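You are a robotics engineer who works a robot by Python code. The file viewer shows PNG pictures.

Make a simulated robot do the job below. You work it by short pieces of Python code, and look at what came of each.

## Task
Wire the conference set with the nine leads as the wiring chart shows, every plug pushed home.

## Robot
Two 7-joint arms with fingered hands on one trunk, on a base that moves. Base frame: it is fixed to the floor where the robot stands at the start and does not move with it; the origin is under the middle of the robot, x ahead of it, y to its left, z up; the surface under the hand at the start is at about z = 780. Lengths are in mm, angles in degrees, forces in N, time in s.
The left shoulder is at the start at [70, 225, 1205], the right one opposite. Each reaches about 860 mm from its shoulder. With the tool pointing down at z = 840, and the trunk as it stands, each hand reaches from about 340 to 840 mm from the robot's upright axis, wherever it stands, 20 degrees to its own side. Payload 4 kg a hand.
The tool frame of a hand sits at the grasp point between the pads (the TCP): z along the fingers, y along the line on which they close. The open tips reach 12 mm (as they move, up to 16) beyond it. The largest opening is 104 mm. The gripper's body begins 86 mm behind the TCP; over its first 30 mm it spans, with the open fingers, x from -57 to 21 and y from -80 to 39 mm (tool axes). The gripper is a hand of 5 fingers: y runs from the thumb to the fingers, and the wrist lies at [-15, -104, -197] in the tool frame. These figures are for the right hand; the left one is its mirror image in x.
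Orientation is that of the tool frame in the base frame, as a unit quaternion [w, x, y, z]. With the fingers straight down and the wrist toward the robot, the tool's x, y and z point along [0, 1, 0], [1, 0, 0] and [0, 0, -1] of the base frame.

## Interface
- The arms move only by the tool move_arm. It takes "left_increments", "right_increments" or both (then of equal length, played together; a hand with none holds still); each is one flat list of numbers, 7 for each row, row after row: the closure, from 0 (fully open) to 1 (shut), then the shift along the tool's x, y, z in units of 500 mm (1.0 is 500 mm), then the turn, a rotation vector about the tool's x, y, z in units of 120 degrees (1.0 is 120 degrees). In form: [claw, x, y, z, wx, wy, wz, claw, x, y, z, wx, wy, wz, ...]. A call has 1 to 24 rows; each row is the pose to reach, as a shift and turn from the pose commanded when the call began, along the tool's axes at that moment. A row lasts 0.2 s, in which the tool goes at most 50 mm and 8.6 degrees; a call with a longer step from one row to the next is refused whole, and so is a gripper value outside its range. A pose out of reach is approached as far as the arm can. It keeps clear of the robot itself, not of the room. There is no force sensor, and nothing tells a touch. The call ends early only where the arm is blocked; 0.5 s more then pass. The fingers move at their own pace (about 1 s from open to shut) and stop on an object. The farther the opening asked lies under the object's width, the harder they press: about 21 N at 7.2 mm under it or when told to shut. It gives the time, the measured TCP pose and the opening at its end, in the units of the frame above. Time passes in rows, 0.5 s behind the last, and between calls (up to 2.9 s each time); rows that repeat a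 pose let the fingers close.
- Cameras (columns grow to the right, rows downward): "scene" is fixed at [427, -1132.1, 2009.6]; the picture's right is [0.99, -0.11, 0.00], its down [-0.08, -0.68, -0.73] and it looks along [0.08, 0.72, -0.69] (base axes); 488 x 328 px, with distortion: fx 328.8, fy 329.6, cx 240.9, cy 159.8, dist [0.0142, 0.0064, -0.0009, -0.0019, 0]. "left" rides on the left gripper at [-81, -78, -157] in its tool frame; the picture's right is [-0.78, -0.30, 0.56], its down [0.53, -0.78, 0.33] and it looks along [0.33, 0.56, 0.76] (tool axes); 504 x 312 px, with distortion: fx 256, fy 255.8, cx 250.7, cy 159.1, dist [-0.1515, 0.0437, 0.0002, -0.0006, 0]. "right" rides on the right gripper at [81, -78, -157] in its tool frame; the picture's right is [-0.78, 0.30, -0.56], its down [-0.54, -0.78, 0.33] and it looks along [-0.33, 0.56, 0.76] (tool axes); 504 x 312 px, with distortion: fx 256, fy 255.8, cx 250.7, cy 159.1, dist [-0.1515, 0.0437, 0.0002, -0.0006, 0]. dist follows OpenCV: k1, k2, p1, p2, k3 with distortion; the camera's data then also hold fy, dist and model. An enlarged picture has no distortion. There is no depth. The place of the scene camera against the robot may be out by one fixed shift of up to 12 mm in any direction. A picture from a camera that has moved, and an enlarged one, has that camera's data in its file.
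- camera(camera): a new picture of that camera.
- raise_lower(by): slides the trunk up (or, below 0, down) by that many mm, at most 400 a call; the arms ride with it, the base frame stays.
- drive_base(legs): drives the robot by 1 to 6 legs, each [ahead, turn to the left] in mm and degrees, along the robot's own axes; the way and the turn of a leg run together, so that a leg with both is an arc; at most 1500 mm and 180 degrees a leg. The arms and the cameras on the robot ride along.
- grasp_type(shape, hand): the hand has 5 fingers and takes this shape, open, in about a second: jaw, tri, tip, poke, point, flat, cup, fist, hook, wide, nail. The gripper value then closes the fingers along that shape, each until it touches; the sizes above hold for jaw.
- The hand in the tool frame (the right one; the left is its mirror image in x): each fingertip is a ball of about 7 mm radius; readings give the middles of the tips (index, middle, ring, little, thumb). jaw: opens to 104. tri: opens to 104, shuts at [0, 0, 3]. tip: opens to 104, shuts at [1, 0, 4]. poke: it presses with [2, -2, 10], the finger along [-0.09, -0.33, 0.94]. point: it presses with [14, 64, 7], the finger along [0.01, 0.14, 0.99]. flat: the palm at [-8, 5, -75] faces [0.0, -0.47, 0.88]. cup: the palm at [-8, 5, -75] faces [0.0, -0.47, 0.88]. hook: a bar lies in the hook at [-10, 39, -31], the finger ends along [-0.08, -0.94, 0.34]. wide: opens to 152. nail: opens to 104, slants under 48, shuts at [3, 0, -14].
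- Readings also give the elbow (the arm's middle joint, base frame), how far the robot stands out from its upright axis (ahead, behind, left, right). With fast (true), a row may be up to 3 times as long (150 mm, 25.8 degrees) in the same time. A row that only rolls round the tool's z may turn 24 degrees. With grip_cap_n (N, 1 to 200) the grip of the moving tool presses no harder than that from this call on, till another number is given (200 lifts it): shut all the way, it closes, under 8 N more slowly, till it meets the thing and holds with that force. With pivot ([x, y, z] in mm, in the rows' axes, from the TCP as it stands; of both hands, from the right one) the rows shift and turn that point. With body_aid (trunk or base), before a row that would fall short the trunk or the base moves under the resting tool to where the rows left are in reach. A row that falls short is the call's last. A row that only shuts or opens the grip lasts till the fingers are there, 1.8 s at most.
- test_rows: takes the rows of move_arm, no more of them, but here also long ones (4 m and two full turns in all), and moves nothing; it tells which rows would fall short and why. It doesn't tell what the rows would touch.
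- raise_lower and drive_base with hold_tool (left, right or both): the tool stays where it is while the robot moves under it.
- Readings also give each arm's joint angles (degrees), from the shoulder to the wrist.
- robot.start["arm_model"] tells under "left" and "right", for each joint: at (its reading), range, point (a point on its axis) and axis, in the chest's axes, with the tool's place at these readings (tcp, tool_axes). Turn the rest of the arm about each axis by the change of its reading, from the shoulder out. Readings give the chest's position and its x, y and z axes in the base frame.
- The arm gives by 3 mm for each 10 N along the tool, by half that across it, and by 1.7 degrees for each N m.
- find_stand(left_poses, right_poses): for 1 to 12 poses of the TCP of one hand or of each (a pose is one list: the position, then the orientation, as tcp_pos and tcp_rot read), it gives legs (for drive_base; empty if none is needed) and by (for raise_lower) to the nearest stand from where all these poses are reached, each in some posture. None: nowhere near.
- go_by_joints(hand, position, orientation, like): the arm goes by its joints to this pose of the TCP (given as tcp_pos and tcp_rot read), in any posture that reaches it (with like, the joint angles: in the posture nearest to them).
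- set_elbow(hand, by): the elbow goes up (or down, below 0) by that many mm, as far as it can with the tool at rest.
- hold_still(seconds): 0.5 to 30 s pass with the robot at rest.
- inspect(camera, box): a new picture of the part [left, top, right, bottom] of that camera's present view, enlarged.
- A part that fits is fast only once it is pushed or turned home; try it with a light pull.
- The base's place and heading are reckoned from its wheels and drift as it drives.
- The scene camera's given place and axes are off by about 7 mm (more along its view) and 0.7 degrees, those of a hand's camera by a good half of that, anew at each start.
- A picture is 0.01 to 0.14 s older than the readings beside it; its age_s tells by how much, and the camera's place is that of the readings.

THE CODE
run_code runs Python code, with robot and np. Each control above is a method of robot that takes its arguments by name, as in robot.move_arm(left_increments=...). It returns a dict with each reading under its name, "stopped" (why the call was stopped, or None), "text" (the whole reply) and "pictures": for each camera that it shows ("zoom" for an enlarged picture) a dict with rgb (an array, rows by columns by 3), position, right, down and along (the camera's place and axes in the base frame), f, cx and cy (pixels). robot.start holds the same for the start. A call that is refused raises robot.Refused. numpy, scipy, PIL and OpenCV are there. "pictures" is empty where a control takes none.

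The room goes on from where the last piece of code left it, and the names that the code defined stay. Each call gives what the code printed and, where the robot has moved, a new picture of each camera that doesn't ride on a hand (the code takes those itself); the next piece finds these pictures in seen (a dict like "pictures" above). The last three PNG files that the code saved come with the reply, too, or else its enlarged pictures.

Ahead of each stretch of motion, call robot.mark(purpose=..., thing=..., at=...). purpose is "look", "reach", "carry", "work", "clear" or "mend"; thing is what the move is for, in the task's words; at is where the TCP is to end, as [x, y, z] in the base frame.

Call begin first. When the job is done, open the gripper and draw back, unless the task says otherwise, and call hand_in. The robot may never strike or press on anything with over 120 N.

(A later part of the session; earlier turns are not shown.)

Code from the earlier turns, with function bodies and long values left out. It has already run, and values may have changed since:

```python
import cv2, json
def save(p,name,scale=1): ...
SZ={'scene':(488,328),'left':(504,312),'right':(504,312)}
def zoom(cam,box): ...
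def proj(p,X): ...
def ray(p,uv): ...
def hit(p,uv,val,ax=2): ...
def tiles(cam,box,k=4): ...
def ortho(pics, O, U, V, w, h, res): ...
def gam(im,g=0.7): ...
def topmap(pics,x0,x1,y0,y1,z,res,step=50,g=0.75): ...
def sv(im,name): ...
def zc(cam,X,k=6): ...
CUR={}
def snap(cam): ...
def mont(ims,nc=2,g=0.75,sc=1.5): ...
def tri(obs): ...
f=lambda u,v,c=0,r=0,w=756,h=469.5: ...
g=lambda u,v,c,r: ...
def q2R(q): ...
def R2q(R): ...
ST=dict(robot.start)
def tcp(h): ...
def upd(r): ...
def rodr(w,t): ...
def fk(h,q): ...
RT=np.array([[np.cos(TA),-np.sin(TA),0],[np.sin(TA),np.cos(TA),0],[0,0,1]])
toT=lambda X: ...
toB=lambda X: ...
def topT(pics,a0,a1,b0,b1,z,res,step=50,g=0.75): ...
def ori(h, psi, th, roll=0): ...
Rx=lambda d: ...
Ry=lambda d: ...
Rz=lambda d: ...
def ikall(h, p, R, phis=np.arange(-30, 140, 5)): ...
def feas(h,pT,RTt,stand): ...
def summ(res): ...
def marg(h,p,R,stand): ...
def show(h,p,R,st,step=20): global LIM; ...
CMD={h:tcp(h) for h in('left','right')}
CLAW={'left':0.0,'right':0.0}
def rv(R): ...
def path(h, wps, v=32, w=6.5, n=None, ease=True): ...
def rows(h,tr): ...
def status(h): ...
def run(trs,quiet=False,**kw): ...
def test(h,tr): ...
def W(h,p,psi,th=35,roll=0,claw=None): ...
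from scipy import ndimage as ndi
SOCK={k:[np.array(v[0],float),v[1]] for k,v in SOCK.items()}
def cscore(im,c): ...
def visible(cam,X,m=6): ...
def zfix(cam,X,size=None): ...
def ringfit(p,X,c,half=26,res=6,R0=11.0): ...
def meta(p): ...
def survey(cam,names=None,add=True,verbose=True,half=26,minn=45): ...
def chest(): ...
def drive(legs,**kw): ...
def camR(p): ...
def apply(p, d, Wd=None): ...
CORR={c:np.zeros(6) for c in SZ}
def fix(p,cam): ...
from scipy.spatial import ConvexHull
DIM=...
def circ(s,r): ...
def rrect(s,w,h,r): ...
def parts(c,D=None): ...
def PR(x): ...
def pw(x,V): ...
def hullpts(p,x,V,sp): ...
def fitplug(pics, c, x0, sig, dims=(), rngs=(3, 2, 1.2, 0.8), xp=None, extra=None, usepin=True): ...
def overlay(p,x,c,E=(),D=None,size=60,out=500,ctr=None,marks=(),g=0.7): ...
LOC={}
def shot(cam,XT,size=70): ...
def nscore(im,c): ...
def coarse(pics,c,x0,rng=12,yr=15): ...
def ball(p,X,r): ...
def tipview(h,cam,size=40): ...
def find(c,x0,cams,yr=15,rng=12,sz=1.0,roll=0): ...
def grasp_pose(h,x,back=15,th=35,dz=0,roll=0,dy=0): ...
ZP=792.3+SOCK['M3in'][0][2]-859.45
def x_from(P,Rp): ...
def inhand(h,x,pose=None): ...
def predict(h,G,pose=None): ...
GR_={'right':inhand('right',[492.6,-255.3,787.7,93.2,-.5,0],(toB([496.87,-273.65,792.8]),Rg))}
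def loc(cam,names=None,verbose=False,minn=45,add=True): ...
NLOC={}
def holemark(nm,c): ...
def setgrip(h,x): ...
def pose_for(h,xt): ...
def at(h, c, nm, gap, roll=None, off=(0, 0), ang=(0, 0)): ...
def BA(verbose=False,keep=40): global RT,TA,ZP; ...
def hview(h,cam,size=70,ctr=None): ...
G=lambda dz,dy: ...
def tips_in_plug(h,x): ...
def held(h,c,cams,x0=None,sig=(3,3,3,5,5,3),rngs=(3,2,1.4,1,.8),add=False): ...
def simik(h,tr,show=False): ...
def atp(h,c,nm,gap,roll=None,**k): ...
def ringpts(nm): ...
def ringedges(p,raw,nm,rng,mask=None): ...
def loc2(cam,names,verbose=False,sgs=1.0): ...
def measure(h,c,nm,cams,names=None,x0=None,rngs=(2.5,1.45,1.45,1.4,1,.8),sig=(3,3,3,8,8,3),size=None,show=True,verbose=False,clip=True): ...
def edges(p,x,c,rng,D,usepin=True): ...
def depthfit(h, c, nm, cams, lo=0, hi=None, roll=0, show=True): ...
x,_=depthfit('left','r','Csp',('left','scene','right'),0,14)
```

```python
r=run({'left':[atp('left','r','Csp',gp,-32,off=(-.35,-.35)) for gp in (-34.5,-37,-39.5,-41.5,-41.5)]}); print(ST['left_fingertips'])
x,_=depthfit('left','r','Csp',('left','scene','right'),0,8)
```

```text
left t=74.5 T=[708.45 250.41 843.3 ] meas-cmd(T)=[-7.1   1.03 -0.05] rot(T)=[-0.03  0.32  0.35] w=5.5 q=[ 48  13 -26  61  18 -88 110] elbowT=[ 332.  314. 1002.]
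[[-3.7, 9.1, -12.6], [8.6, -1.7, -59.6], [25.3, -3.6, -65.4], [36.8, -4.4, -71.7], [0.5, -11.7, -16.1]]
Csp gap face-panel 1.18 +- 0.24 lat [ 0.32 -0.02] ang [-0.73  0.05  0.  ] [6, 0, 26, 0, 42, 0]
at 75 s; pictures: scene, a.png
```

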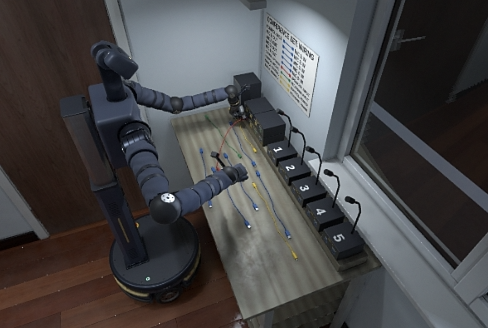

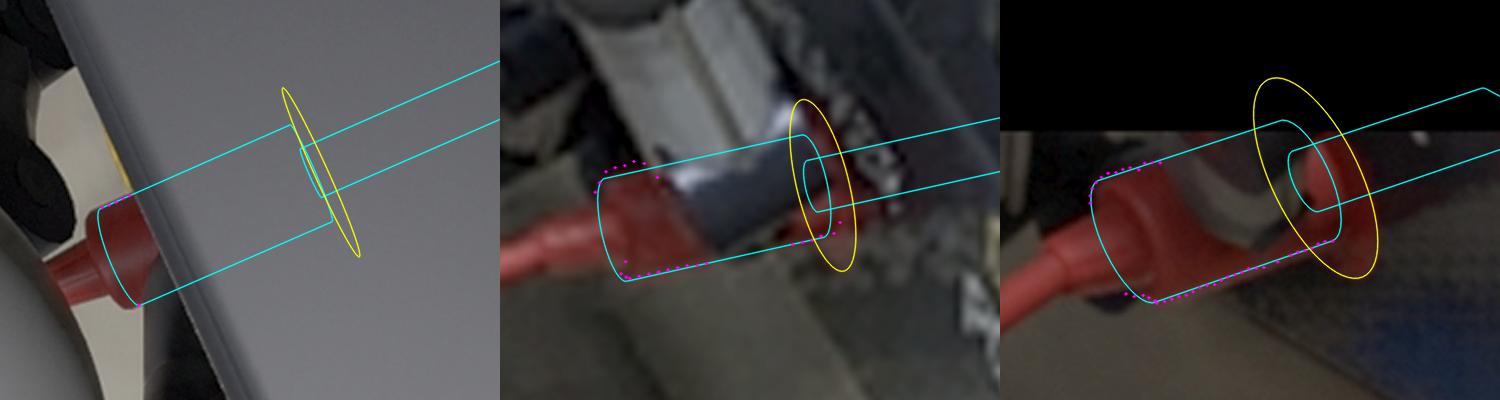

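```python
robot.mark(purpose='clear',thing='red plug in CONTROL: SPEAKER',at=[float(v) for v in at('left','r','Csp',0,-32)[0]+[0,0,30]])
p,R=at('left','r','Csp',-31,-32,off=(-.35,-.35))
tr=[atp('left','r','Csp',-35,-32,off=(-.35,-.35)),(p,R,1.0),(p,R,0.74)]
tr+=[(p+toB([-4,0,0])-R[:,2]*8,R,0.74),(p+toB([-12,0,0])-R[:,2]*22,R,0.74),(p+toB([-22,0,0])-R[:,2]*36,R,0.74)]
r=run({'left':tr})
x,ims=depthfit('left','r','Csp',('left','scene','right'),0,4)
def raw(cam,XT,size=40):
    p=shot(cam,XT,size); u,v=proj(p,toB(XT)); sc=p['f']/((toB(XT)-p['position'])@p['along']); k=500/(size*sc)
    M=np.array([[k,0,250-k*u],[0,k,200-k*v]]); return gam(cv2.warpAffine(np.asarray(p['rgb']),M,(500,400),flags=cv2.INTER_CUBIC),0.6)
sv(mont(ims+[raw(c,SOCK['Csp'][0]-[6,0,0]) for c in('left','scene','right')],3,1,1),'a.png')
```

```text
left t=77.6 T=[673.42 268.23 872.3 ] meas-cmd(T)=[1.78 0.67 0.05] rot(T)=[-0.11  0.26  0.12] w=28.4 q=[ 43  18 -23  77  20 -97 111] elbowT=[302. 341. 986.]
Csp gap face-panel 0.41 +- 0.18 lat [0.26 0.18] ang [-0.43  0.75  0.  ] [61, 0, 45, 0, 44, 0]
at 78 s; pictures: scene, a.png
```

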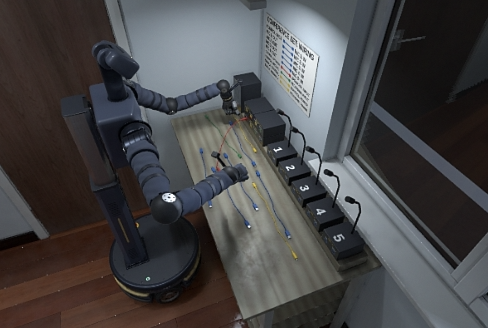

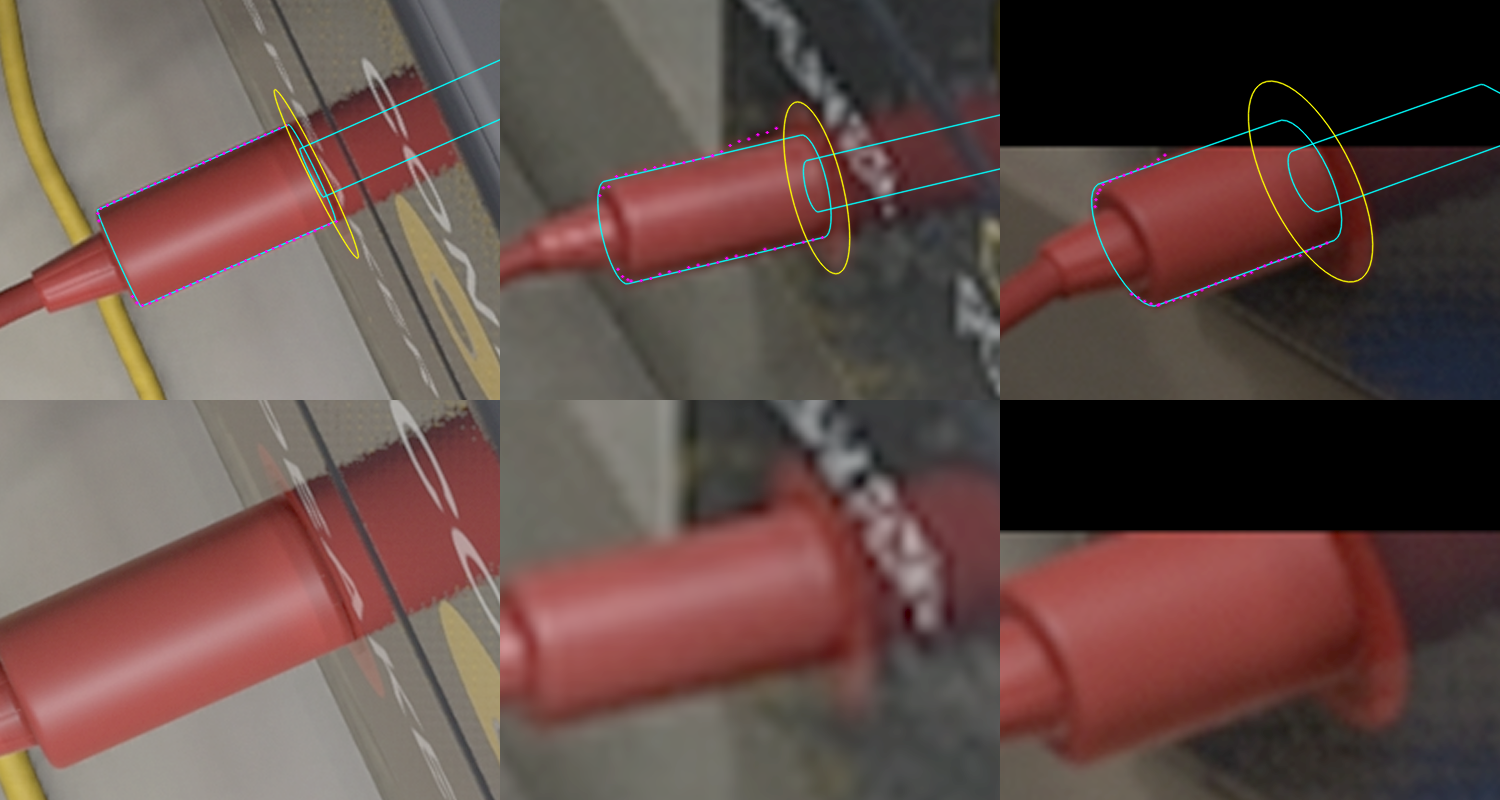

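```python
loc('right',add=False)
Rt=[apply(p,LOC['right']) for p in tiles('right',[0,0,330,312],3)]
sv(topT(Rt,380,600,-140,160,ZP,3,step=20),'b.png')
xRL,ims=find('r',[450,-43,ZP,-68],['right','scene'],yr=24)
xB4L,im2=find('b',[428,-4,ZP,90],['right','scene'])
sv(mont(ims+im2[:1],3,1,1),'a.png')
```

```text
plug [457.19 -42.05 786.64 -75.73  -0.41  -0.  ] +- [0.2  0.6  0.83 0.24 0.57 0.01] [69, 60, 33, 0]
plug [426.64 -10.06 788.21  94.14  -1.8    1.95] +- [0.12 0.63 0.75 0.22 0.57 0.74] [65, 32, 50, 27]
at 78 s; pictures: b.png, a.png
```

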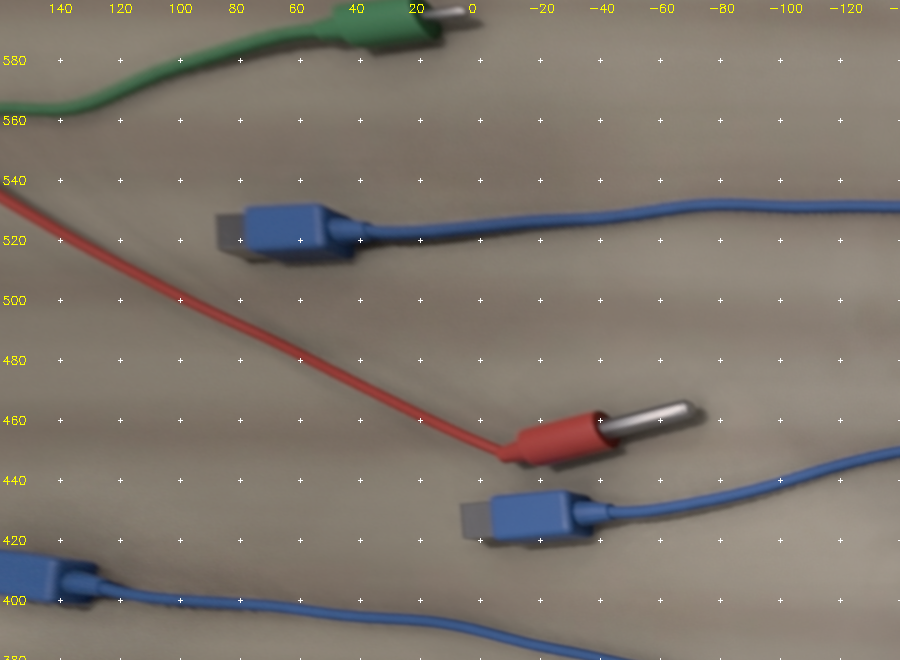

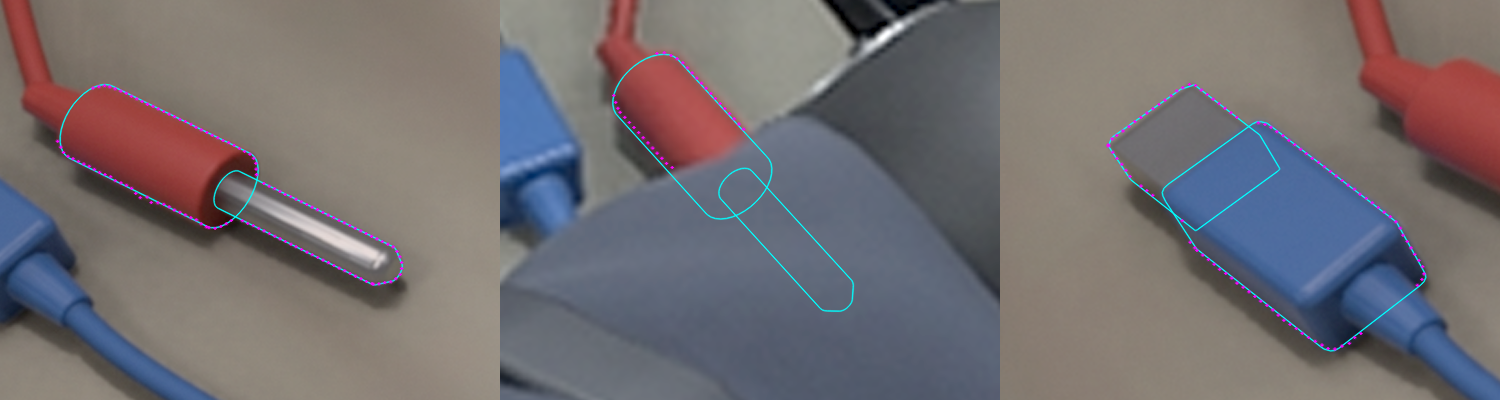

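```python
piv=xRL[:2]-35*np.array([np.cos(np.radians(xRL[3])),np.sin(np.radians(xRL[3]))])
def xa(psi): return np.r_[piv+35*np.array([np.cos(np.radians(psi)),np.sin(np.radians(psi))]),ZP,psi,0,0]
G=lambda psi,dz,dy,back=-11:(*grasp_pose('left',xa(psi),back,25,dz,0,dy),0.76)
robot.mark(purpose='reach',thing='red lead, second plug',at=[float(v) for v in grasp_pose('left',xa(-38),15,25,0.5)[0]])
w=[W('left',(610,230,925),-15,25,-20,0.76),W('left',(510,60,900),-55,25,0,0.76),G(xRL[3],45,4),G(xRL[3],16,4)]
tr=path('left',w); simik('left',tr); r=run({'left':tr})
for c in SZ: loc(c,add=c=='left')
x,ims=find('r',xRL,['left','right'],rng=4,yr=3)
sv(mont([hview('left',c,100) for c in('left','right')],3,1,1),'a.png')
```

```text
left q min [  31.   14.  -75.   81.   -4. -107.   98.] max [ 41.  26. -23. 121.  20. -77. 112.] elbow b max 375 z min 931 end [ 31.  15. -75. 106.  -4. -77.  99. 250. 308. 931.]
left t=81.6 T=[467.49 -55.5  789.6 ] meas-cmd(T)=[2.79 0.68 0.25] rot(T)=[ 0.13 -0.09  0.4 ] w=25.2 q=[ 28  14 -72 106  -5 -77  96] elbowT=[235. 301. 923.]
plug [456.9  -42.26 786.57 -75.57  -0.01  -0.  ] +- [0.11 0.16 0.32 0.29 0.65 0.01] [25, 55, 43, 56]
at 82 s; pictures: scene, a.png
```

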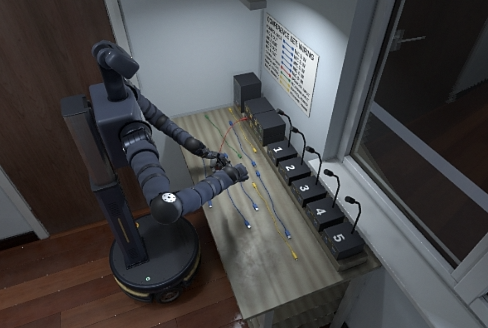

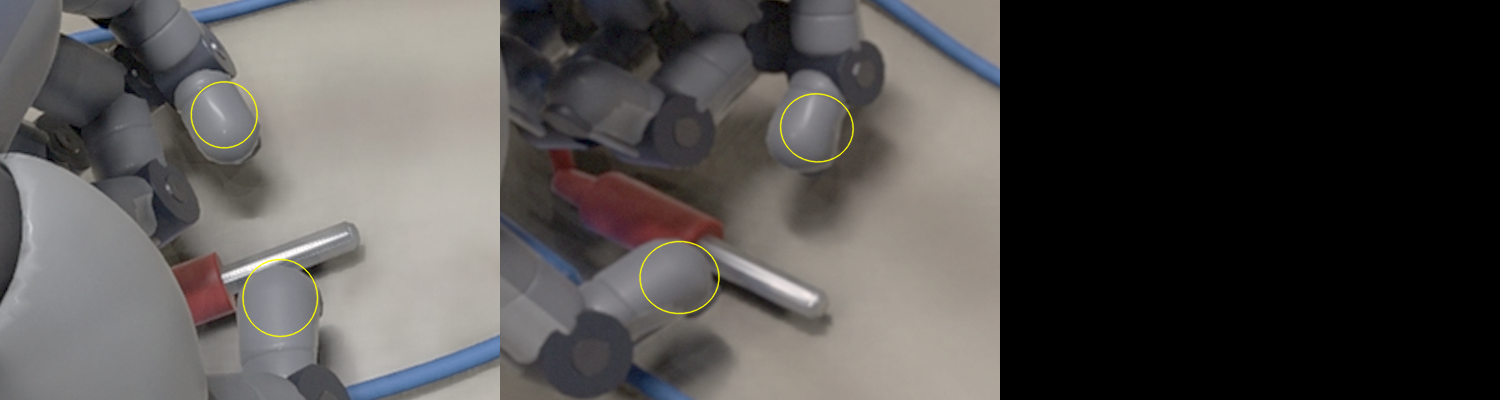

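```python
def ovpix(h,cam,size,u,v,ctr=None):
    p0,R0_=tcp(h); T=[p0+R0_@np.array(ST[h+'_fingertips'][i]) for i in(0,4)]; X=(T[0]+T[1])/2
    p=shot(cam,toT(X),size); uc,vc=proj(p,X); sc=p['f']/((X-p['position'])@p['along']); k=500/(size*sc)
    return p,np.array([(u-250)/k+uc,(v-200)/k+vc])
p0,R0_=tcp('left')
for nm,a1,a2 in [('midDIP',(172,190),(185,130)),('idxDIP',(222,47),(362,72))]:
    X,e=tri([ovpix('left','left',100,*a1),ovpix('left','right',100,*a2)]); print(nm,R0_.T@(X-p0),X[2]-p0[2],e)
print(ST['left_fingertips'])
def handpose(h):
    p,R=tcp(h); c=CUR[h]; a=apply(c,CORR[h]); b=apply(c,LOC[h]); D=camR(b)@camR(a).T
    return b['position']+D@(p-a['position']),D@R
def resync(h):
    CMD[h]=handpose(h)
print(toT(handpose('left')[0]-CMD['left'][0]),NLOC)
```

```text
midDIP [  3.56   1.78 -31.63] 27.192649577829343 [array([-0.4, -0.8]), array([-0.1,  0.4])]
idxDIP [-10.15  32.76 -19.59] 22.10812412604355 [array([-0.7, -1.2]), array([-0.1,  0.6])]
[[-2.8, 21.1, -14.4], [9.3, -4.2, -46.7], [25.0, -7.0, -55.4], [35.9, -8.0, -62.2], [-2.1, -20.8, -14.7]]
[3.16 1.26 0.47] {'right': 7, 'left': 3, 'scene': 16}
at 82 s; pictures: 1229_zoom.png, 1230_zoom.png, 1231_zoom.png
```

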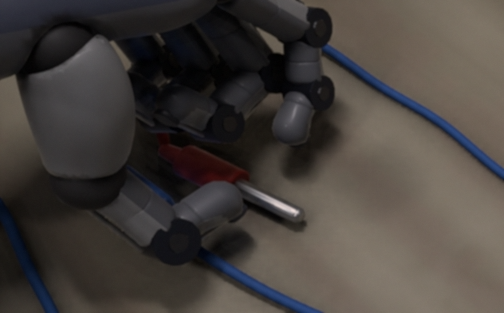

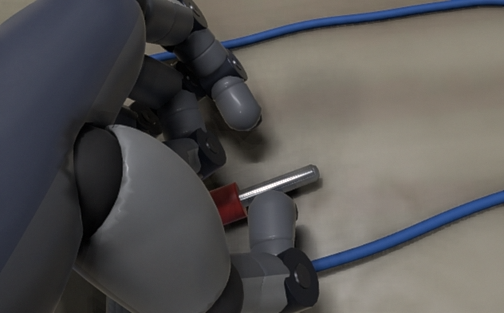

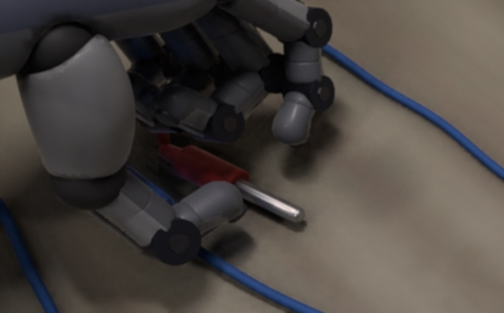

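```python
resync('left')
G=lambda psi,dz,dy,back=-11,th=10:(*grasp_pose('left',xa(psi),back,th,dz,0,dy),0.76)
s0=xRL[3]
tr=path('left',[G(s0,8,5),G(s0,3,6),G(s0+10,3,8.7),G(s0+20,3,8.7),G(s0+30,3,8.7),G(s0+38,3,8.7),G(s0+38,5,4,-6),G(s0+38,13,1,10,22)],v=9,w=5.5)
print(len(tr)); simik('left',tr); r=run({'left':tr})
for c in SZ: loc(c,add=c=='left')
x,ims=find('r',xa(s0+38),['left','right'],rng=12,yr=30)
sv(mont([hview('left',c,110) for c in('left','right')]+ims[:1],3,1,1),'a.png')
```

```text
16
left q min [  21.   -5.  -75.   85.  -24. -108.   89.] max [ 32.  13. -65. 106.  -3. -79. 115.] elbow b max 298 z min 901 end [  21.    0.  -66.   97.  -24. -102.  115.  210.  222.  901.]
left t=85.3 T=[470.25 -25.88 787.9 ] meas-cmd(T)=[-1.57 -0.76  1.77] rot(T)=[-0.17  0.31 -0.22] w=25.2 q=[  31    4  -77   98  -11 -106  126] elbowT=[256. 245. 925.]
plug [472.66 -36.74 790.26 -50.17  -0.81  -0.  ] +- [0.07 0.13 0.19 0.32 0.59 0.01] [56, 63, 47, 68]
at 85 s; pictures: scene, a.png
```

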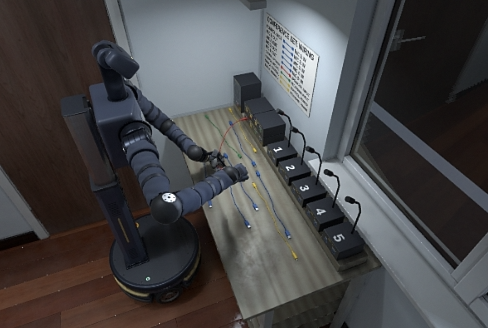

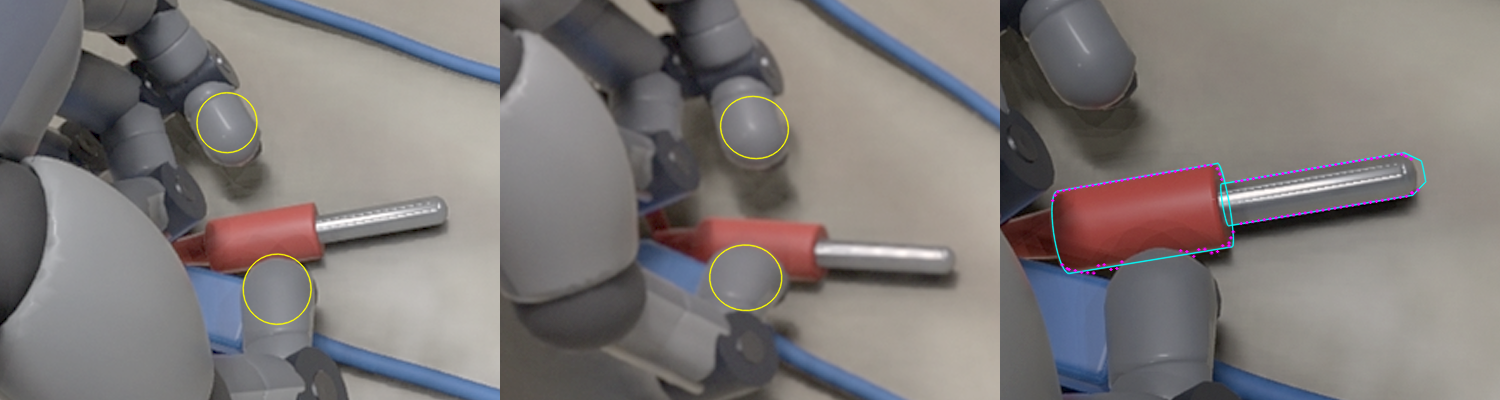

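```python
print(NLOC, LOC['left']-CORR['left'], LOC['right']-CORR['right'])
x,ims=find('r',[473,-36,ZP,-50],['left'],rng=6,yr=6,sz=.2)
x2,ims=find('r',[473,-36,ZP,-50],['right'],rng=6,yr=6,sz=.2)
ims=[topT([shot(c,[455,-25,790],140)],405,515,-90,30,791,4,step=10,g=0.6) for c in('left','right','scene')]
sv(np.hstack(ims),'a.png')
```

```text
{'right': 7, 'left': 0, 'scene': 17} [0. 0. 0. 0. 0. 0.] [-0.23 -0.38  0.14  0.03  0.07  0.12]
plug [473.15 -35.01 786.63 -51.02   0.74  -0.  ] +- [0.09 0.11 0.19 0.61 1.49 0.01] [53, 69]
plug [473.84 -34.   786.64 -50.92  -0.03  -0.  ] +- [0.1  0.17 0.2  0.58 0.8  0.01] [48, 67]
at 85 s; pictures: a.png
```

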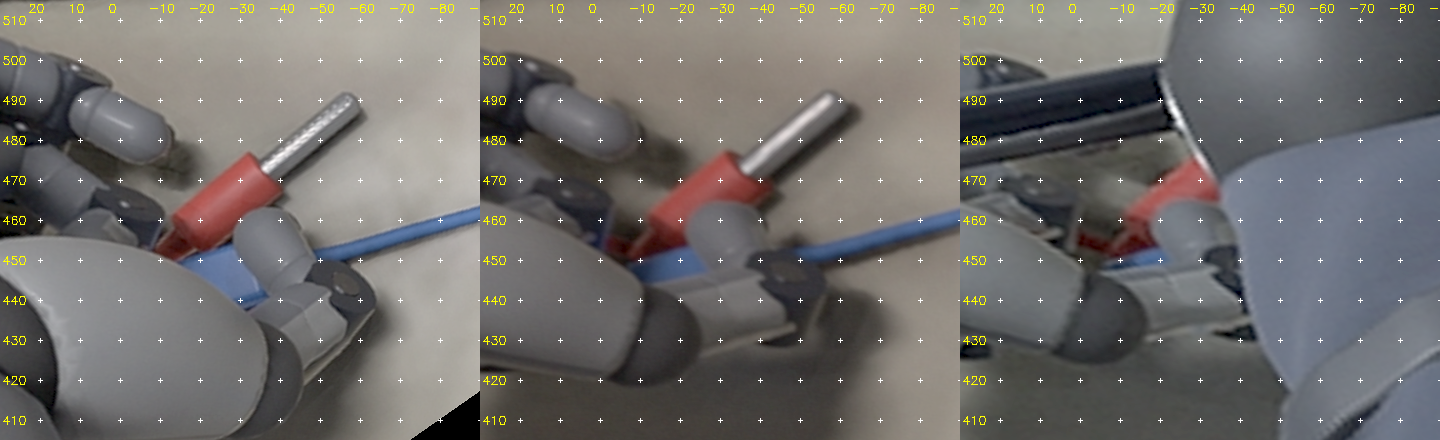

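```python
resync('left')
xc=np.array([470.6,27.3,ZP,-119,0,0])
robot.mark(purpose='mend',thing='red lead, second plug (tow it clear of the blue plug)',at=[float(v) for v in grasp_pose('left',xc,0,15,2)[0]])
p0,R0_=CMD['left']
tr=path('left',[(p0+[0,0,20],R0_,0.76),(*grasp_pose('left',xa(-80)+[8,25,0,0,0,0],15,18,45),0.76),(*grasp_pose('left',xc,0,15,26),0.76)],v=20); simik('left',tr)
r=run({'left':tr})
for c in SZ: loc(c,add=c=='left')
ims=[topT([shot(c,[470,15,790],160)],410,530,-50,75,789,4,step=10,g=0.6) for c in('left','right','scene')]
sv(np.hstack(ims),'a.png')
```

```text
left q min [  31.    3.  -86.   99.  -12. -109.   55.] max [ 52.  35. -74. 115.  35. -48. 125.] elbow b max 418 z min 926 end [  52.   35.  -86.  109.   35.  -48.   55.  294.  418. 1034.]
left t=89.6 T=[467.34  25.56 795.6 ] meas-cmd(T)=[-2.1  -0.05 -3.17] rot(T)=[-0.1  -0.24 -0.08] w=25.2 q=[ 54  35 -89 109  34 -46  58] elbowT=[ 297.  420. 1042.]
at 90 s; pictures: scene, a.png
```

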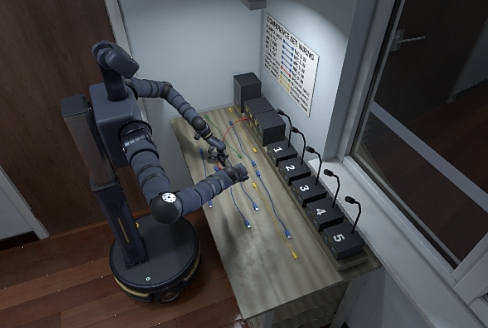

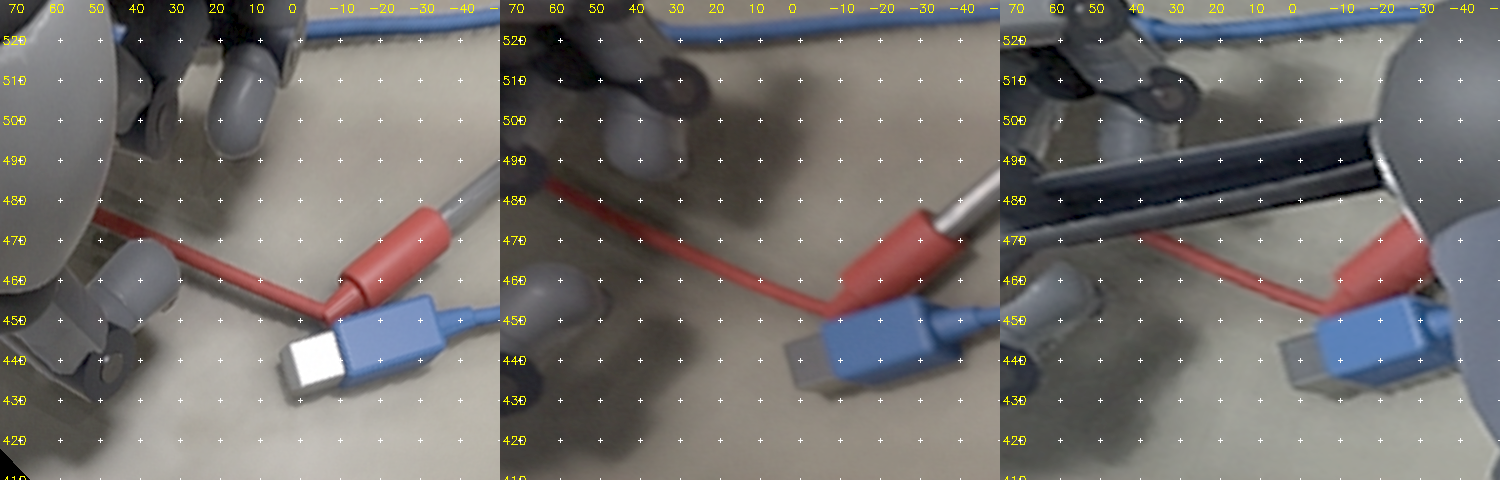

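```python
r=upd(robot.set_elbow(hand='left',by=-115)); status('left')
loc('left'); resync('left')
xc=np.array([467.3,28,ZP,-115,0,0]); p,R=grasp_pose('left',xc,0,15,2.2)
tow=toB([36,36,14]); R2=RT@ori('left',-120,15)
tr=[(p+[0,0,12],R,0.76),(p+[0,0,3],R,0.76),(p,R,0.76),(p,R,1.0)]
r=run({'left':tr},grip_cap_n=8)
tr=path('left',[(p+toB([4,4,9]),R,1.0),(p+tow,R2,1.0)],v=12); o=simik('left',tr)
if o[:,8].max()<400 and ST['left_gripper_width']<12: r=run({'left':tr})
for c in SZ: loc(c,add=False)
ims=[topT([shot(c,[480,15,790],160)],410,530,-50,75,789,4,step=10,g=0.6) for c in('left','right','scene')]
sv(np.hstack(ims),'a.png')
```

```text
left t=91.2 T=[467.9   25.73 795.8 ] meas-cmd(T)=[-1.54  0.12 -2.97] rot(T)=[-0.1  -0.24 -0.08] w=25.2 q=[ 24  26 -51 109  32 -62  28] elbowT=[209. 368. 930.]
left t=93.7 T=[464.94  27.09 775.3 ] meas-cmd(T)=[-1.32  0.85  0.33] rot(T)=[ 0.03  0.16 -0.27] w=0.1 q=[ 21  25 -51 107  28 -61  32] elbowT=[197. 366. 924.]
left q min [ 21.  25. -51. 102.  28. -62.  21.] max [ 27.  29. -50. 108.  41. -58.  32.] elbow b max 386 z min 926 end [ 27.  29. -50. 102.  41. -58.  21. 222. 386. 949.]
left t=95.6 T=[501.05  62.69 789.6 ] meas-cmd(T)=[-1.21  0.46  0.63] rot(T)=[0.05 0.14 0.29] w=0.1 q=[ 27  29 -50 103  41 -59  21] elbowT=[224. 387. 946.]
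at 96 s; pictures: scene, a.png
```

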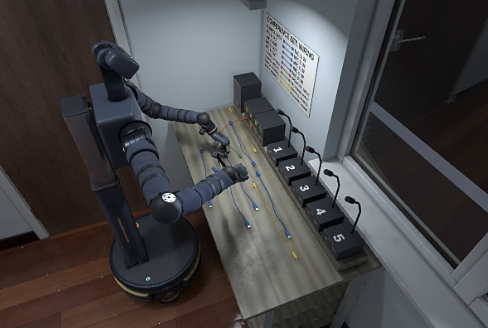

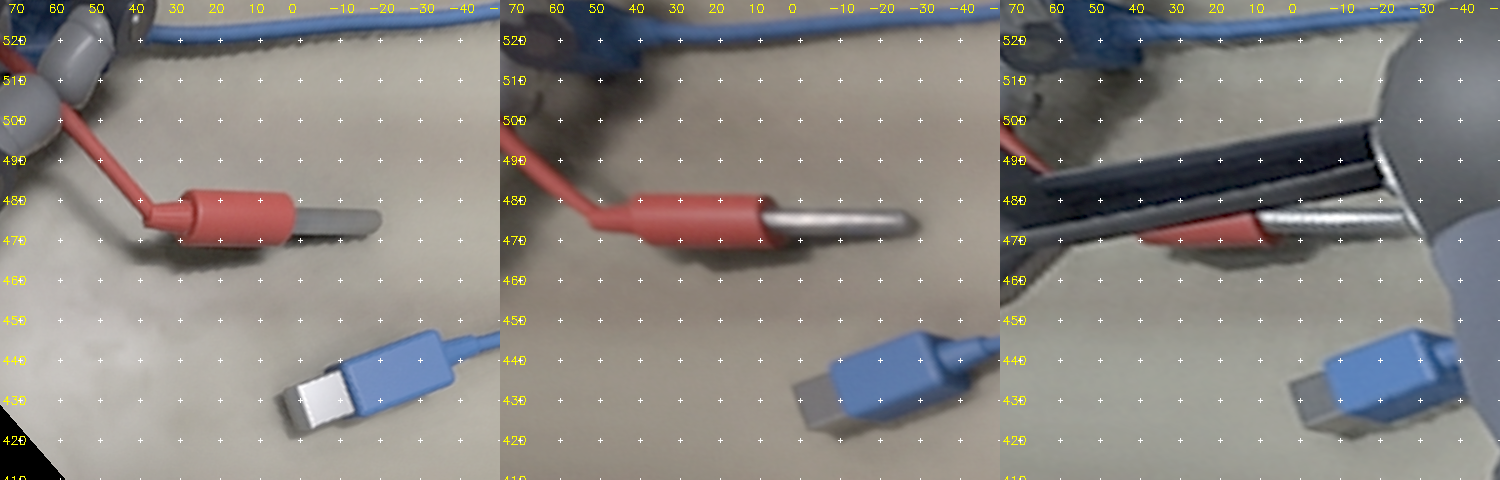

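```python
p,R=CMD['left']; p=p+toB([-3,14,1])
xe=np.array([477,16,ZP,-92,0,0])
robot.mark(purpose='reach',thing='red lead, second plug',at=[float(v) for v in grasp_pose('left',xe,16,25,0.5)[0]])
ph,Rh=grasp_pose('left',xe,16,25,22)
tr=[(p-toB([0,6,0]),R,1.0),(p,R,1.0),(p,R,0.76)]; CMDs=CMD['left']; CMD['left']=(p,R); CLAW['left']=0.76
tr+=path('left',[(p+toB([-6,-8,14]),R,0.76),(ph,Rh,0.76)],v=14); CMD['left']=CMDs
r=run({'left':tr},grip_cap_n=200)
for c in SZ: loc(c,add=c=='left')
x,ims=find('r',xe,['left','right'],rng=12,yr=24)
sv(mont([hview('left',c,110) for c in('left','right')]+ims[:1],3,1,1),'a.png')
```

```text
left t=98.8 T=[477.79  27.38 795.  ] meas-cmd(T)=[ 0.59 -0.08 -0.35] rot(T)=[ 0.05  0.16 -0.01] w=26.5 q=[ 12  20 -43 112  13 -64  53] elbowT=[156. 337. 903.]
plug [ 484.23    2.82  786.4  -119.62   -0.36   -0.  ] +- [0.06 0.09 0.08 0.1  0.26 0.01] [65, 71, 59, 39]
at 99 s; pictures: scene, a.png
```

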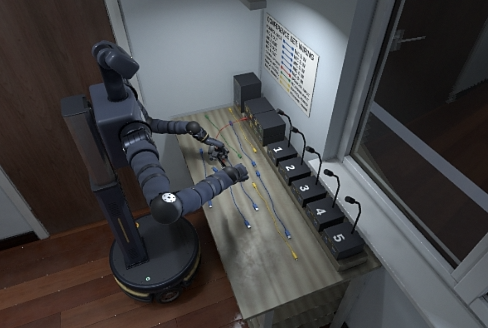

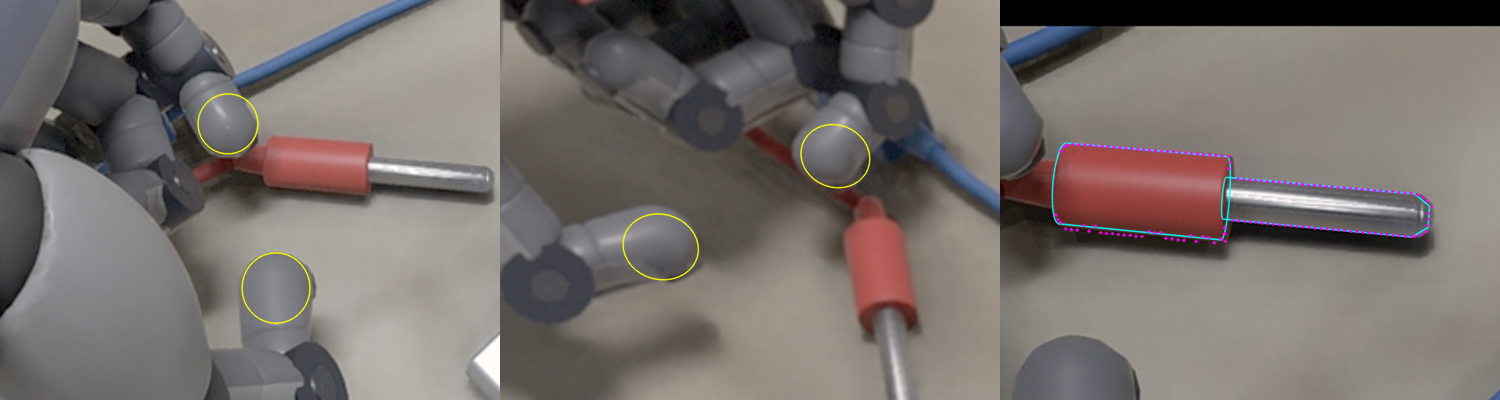

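```python
xRL=x
def panel(pics,b0,b1,z0,z1,res,step=20,a=None,g=0.55):
    a=SOCK['Csp'][0][0] if a is None else a
    im=np.ascontiguousarray(gam(ortho(pics,toB([a,b1,z1]),toB([0,-1,0]),[0,0,-1],b1-b0,z1-z0,res),g))
    for z in np.arange(np.ceil(z0/step)*step,z1,step):
        v=int((z1-z)*res); cv2.putText(im,'%d'%z,(2,v+4),0,0.4,(255,255,0),1)
        for y in np.arange(np.ceil(b0/step)*step,b1,step): cv2.drawMarker(im,(int((b1-y)*res),v),(255,255,255),0,3,1)
    for y in np.arange(np.ceil(b0/step)*step,b1,step): cv2.putText(im,'%d'%y,(int((b1-y)*res)-12,12),0,0.4,(255,255,0),1)
    return im
St=[apply(p,LOC['scene']) for p in tiles('scene',[225,60,300,160],6)]
sv(panel(St,-180,520,770,1080,2),'a.png')
```

```text
at 99 s; pictures: a.png
```

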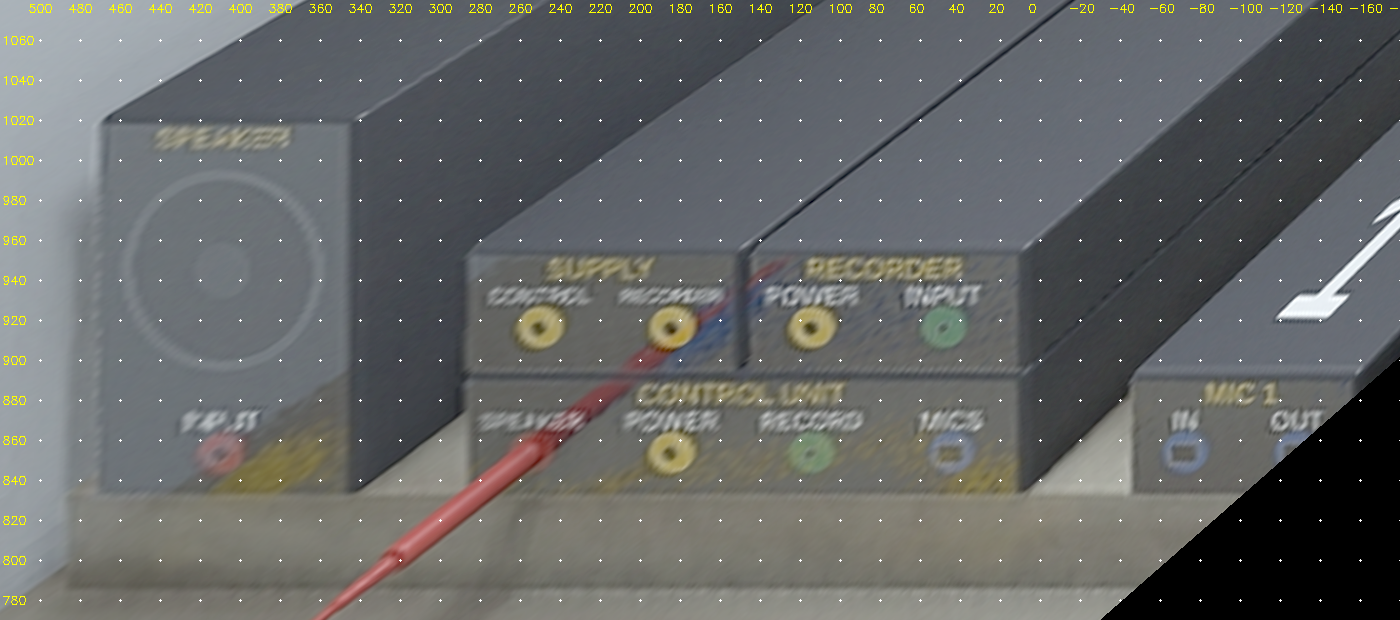

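```python
def pick(h,c,x,th=25,back=17,dz=0.3,claw=0.76,dy=0):
    resync(h); p,R=grasp_pose(h,x,back,th,dz,0,dy); p0=CMD[h][0]
    hi=max(0,p0[2]-p[2]); w=[(p+[0,0,min(hi,16)],R,claw),(p+[0,0,5],R,claw),(p,R,claw)]
    tr=path(h,w,v=10,w=6,ease=False); o=simik(h,tr)
    if h=='left' and o[:,8].max()>405: print('ELBOW'); return
    tr+=[(p,R,1.0)]
    r=run({h:tr},grip_cap_n=8); print(ST[h+'_fingertips'][0],ST[h+'_fingertips'][4])
    GR_[h]=inhand(h,x+[0,0,1.5,0,0,0],(p+[0,0,1.2],R))
    r=run({h:[(p,R,1.0),(p+[0,0,6],R,1.0),(p+[0,0,16],R,1.0),(p+[0,0,30],R,1.0)]},grip_cap_n=200)
pick('left','r',xRL,th=17)
x,ims=held('left','r',('left','right'))
sv(mont(ims+[hview('left','right',50)],3,1,1),'a.png')
```

```text
left q min [ 15.  21. -53. 100.  18. -62.  25.] max [ 27.  24. -45. 110.  37. -57.  48.] elbow b max 357 z min 908 end [ 26.  23. -53. 100.  36. -57.  25. 224. 355. 934.]
left t=102.3 T=[489.8   15.62 773.9 ] meas-cmd(T)=[-1.4   0.13  0.75] rot(T)=[-0.18 -0.05 -0.  ] w=6.4 q=[ 26  23 -52 100  36 -58  24] elbowT=[221. 355. 933.]
[-2.9, 8.5, -12.9] [-3.0, -12.7, -14.9]
left t=103.7 T=[491.93  16.32 803.5 ] meas-cmd(T)=[0.73 0.84 0.35] rot(T)=[-0.13  0.12  0.04] w=4.2 q=[ 28  24 -51 104  37 -62  26] elbowT=[231. 357. 936.]
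plug [ 481.9     2.83  821.6  -121.9    -2.8    -0.  ] +- [0.1  0.12 0.16 0.22 0.46 0.01] [12, 31, 18, 47] moved [-2.33  0.01  4.91 -2.28 -2.45 -0.  ]
tips in plug [-16.77   8.8   -5.52 -18.79 -10.4   -3.62]
at 104 s; pictures: scene, a.png
```

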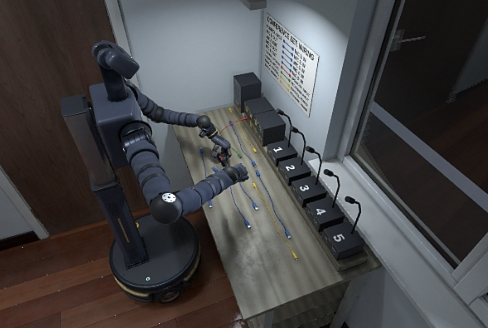

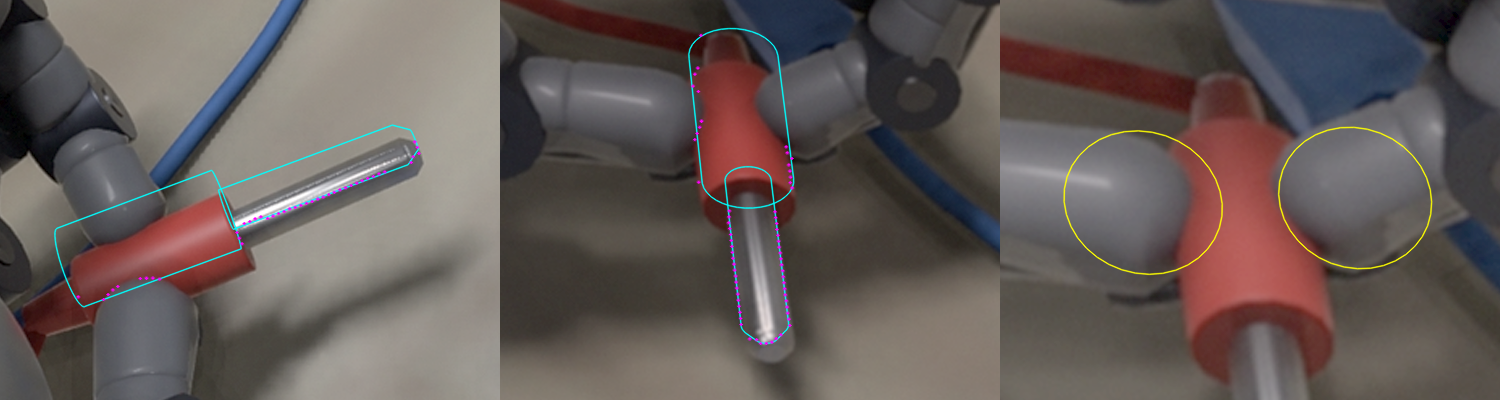

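```python
def quick(pics,c,x):
    # mean colour inside the outline, less colour just outside it, plus pin edge strength
    tot=0; body,pin,rel=parts(c)
    for p in pics:
        if '_s'+c not in p: p['_s'+c]=ndi.gaussian_filter(nscore(p['rgb'],c),0.7); p['_g']=ndi.gaussian_filter(np.asarray(p['rgb'],np.float32),(.7,.7,0))
        sc=p['f']/((toB(x[:3])-p['position'])@p['along'])
        if '_c'+c not in p:
            p['_c'+c]=ndi.gaussian_filter(np.clip(p['_s'+c],0,0.3)/0.3,0.5*sc); gl=p['_g'].mean(-1); p['_e']=ndi.gaussian_filter(np.minimum(np.hypot(*np.gradient(gl)),6)/6,0.3*sc)
        for k,V in enumerate((body,pin)):
            uv=proj(p,pw(x,V)); hv=uv[ConvexHull(uv).vertices]; e=np.roll(hv,-1,0)-hv; l=np.linalg.norm(e,axis=1); s=np.r_[0,np.cumsum(l)]
            t=np.linspace(0,s[-1],50,endpoint=False); i=np.searchsorted(s,t,'right')-1; P=hv[i]+e[i]*((t-s[i])/l[i])[:,None]; N=np.stack([e[i,1],-e[i,0]],1)/l[i][:,None]
            sm=lambda im,Q:ndi.map_coordinates(im,[Q[:,1],Q[:,0]],order=1,mode='nearest')
            if k==0: tot+=(sm(p['_c'+c],P-N*sc*1.0)-sm(p['_c'+c],P+N*sc*1.0)).mean()
            else: tot+=0.35*sm(p['_e'],P).mean()
    return tot
def search(pics,c,x0,sig,n=70,gens=9,seed=0):
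    rg=np.random.default_rng(seed); sig=np.array(sig,float); R0_=RT.T@PR(x0); pv=np.array([-15,0,0.]); c0=x0[:3]+R0_@pv
    def mk(z):
        y=np.array(x0,float); y[3:]+=z[3:]; y[:3]=c0+z[:3]-RT.T@PR(y)@pv; return y
    m=np.zeros(6); s=sig.copy(); best=(quick(pics,c,np.array(x0,float)),m)
    for g_ in range(gens):
        Z=m+s*rg.standard_normal((n,6)); f_=np.array([quick(pics,c,mk(z))-0.012*((z/sig)**2).sum() for z in Z]); o=np.argsort(-f_)[:10]
        if f_[o[0]]>best[0]: best=(f_[o[0]],Z[o[0]])
        m=Z[o].mean(0); s=0.5*s+0.6*Z[o].std(0)
    return mk(m)
def held(h,c,cams,x0=None,sig=(2.5,2.5,2.5,6,6,3),add=False):
    for cam in cams: loc(cam,add=add)
    x0=predict(h,GR_[h]) if x0 is None else x0; sig=list(sig)
    if c!='b': sig[5]=.01
    pics=[shot(cam,x0[:3],75 if c=='r' else 55) for cam in cams if visible(cam,toB(x0[:3]))]
    x1=search(pics,c,x0,sig)
    x,sd,D,E=fitplug(pics,c,x1,sig,rngs=(1.45,1.4,1,.8),xp=x0); print('plug',x,'+-',sd,[len(e['I']) for p,e in E],'moved',x-x0); print('tips in plug',tips_in_plug(h,x).ravel())
    return x,[overlay(p,x,c,E,size=75 if c=='r' else 60) for p in pics]
import time; t0=time.time()
x,ims=held('left','r',('left','right')); print(time.time()-t0, ST['left_fingertips'])
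sv(mont(ims+[hview('left','right',50)],3,1,1),'a.png')
```

```text
plug [ 480.78    3.69  815.92 -119.77   -0.25   -0.  ] +- [0.07 0.09 0.09 0.14 0.26 0.01] [49, 69, 40, 44] moved [-3.44  0.87 -0.78 -0.15  0.11 -0.  ]
tips in plug [-16.49  10.81   0.91 -19.14  -8.29   2.9 ]
10.206989049911499 [[-4.0, 7.4, -12.8], [9.0, -2.4, -59.1], [24.6, -4.3, -66.3], [36.2, -4.9, -71.2], [-2.0, -11.7, -15.5]]
at 104 s; pictures: a.png
```

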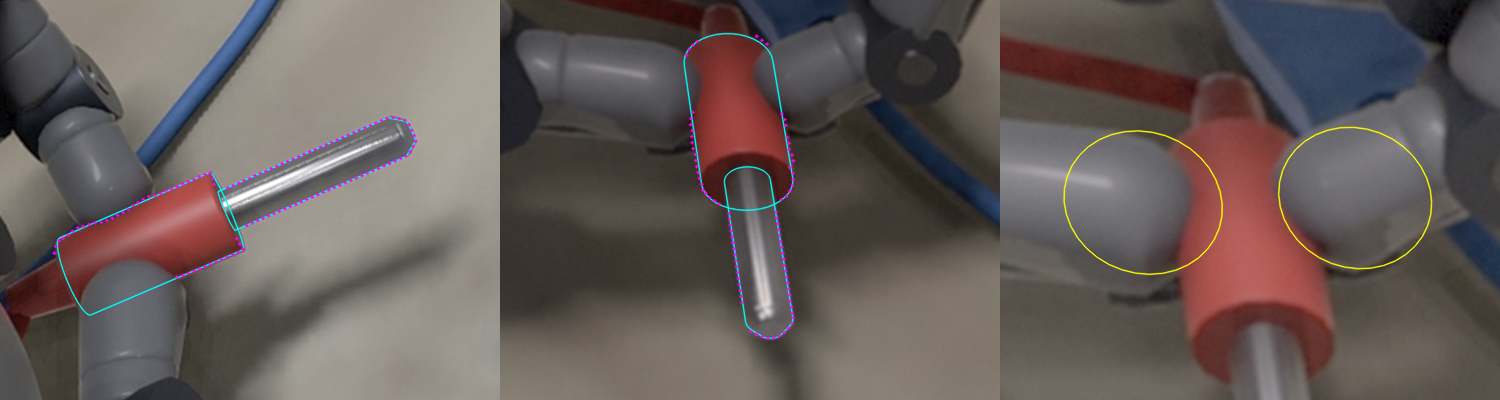

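```python
setgrip('left',x)
w=[W('left',(505,70,870),-90,20,0),W('left',(545,220,900),-45,20,5),W('left',(605,360,875),-12,18,10),atp('left','r','Sp',18,12)]
tr=path('left',w); o=simik('left',tr,False); print(o[::3,:10].round()); test('left',tr)
```

```text
left q min [ 19.  18. -50.  72. -23. -99.  29.] max [ 36.  25. -24. 123.  35. -63. 101.] elbow b max 366 z min 924 end [ 36.  18. -24.  72. -23. -93. 101. 280. 334. 962.]
[[ 27.  24. -50. 105.  35. -63.  29. 228. 358. 937.]
 [ 24.  24. -44. 115.  25. -73.  46. 215. 362. 933.]
 [ 21.  24. -39. 121.  14. -82.  60. 201. 362. 927.]
 [ 20.  25. -35. 123.   4. -90.  71. 193. 365. 924.]
 [ 19.  25. -30. 121.  -4. -95.  79. 190. 366. 924.]
 [ 22.  24. -27. 112. -12. -99.  86. 205. 364. 929.]
 [ 28.  22. -25.  94. -19. -98.  94. 238. 353. 941.]
 [ 36.  18. -24.  72. -23. -93. 101. 280. 334. 962.]]
every row is in reach
left fingertips at the last pose, as now bent (base frame): [[533.0, 567.0, 858.0], [513.0, 543.0, 896.0], [496.0, 536.0, 897.0], [484.0, 532.0, 898.0], [535.0, 547.0, 855.0]]
at 104 s; pictures: scene
```

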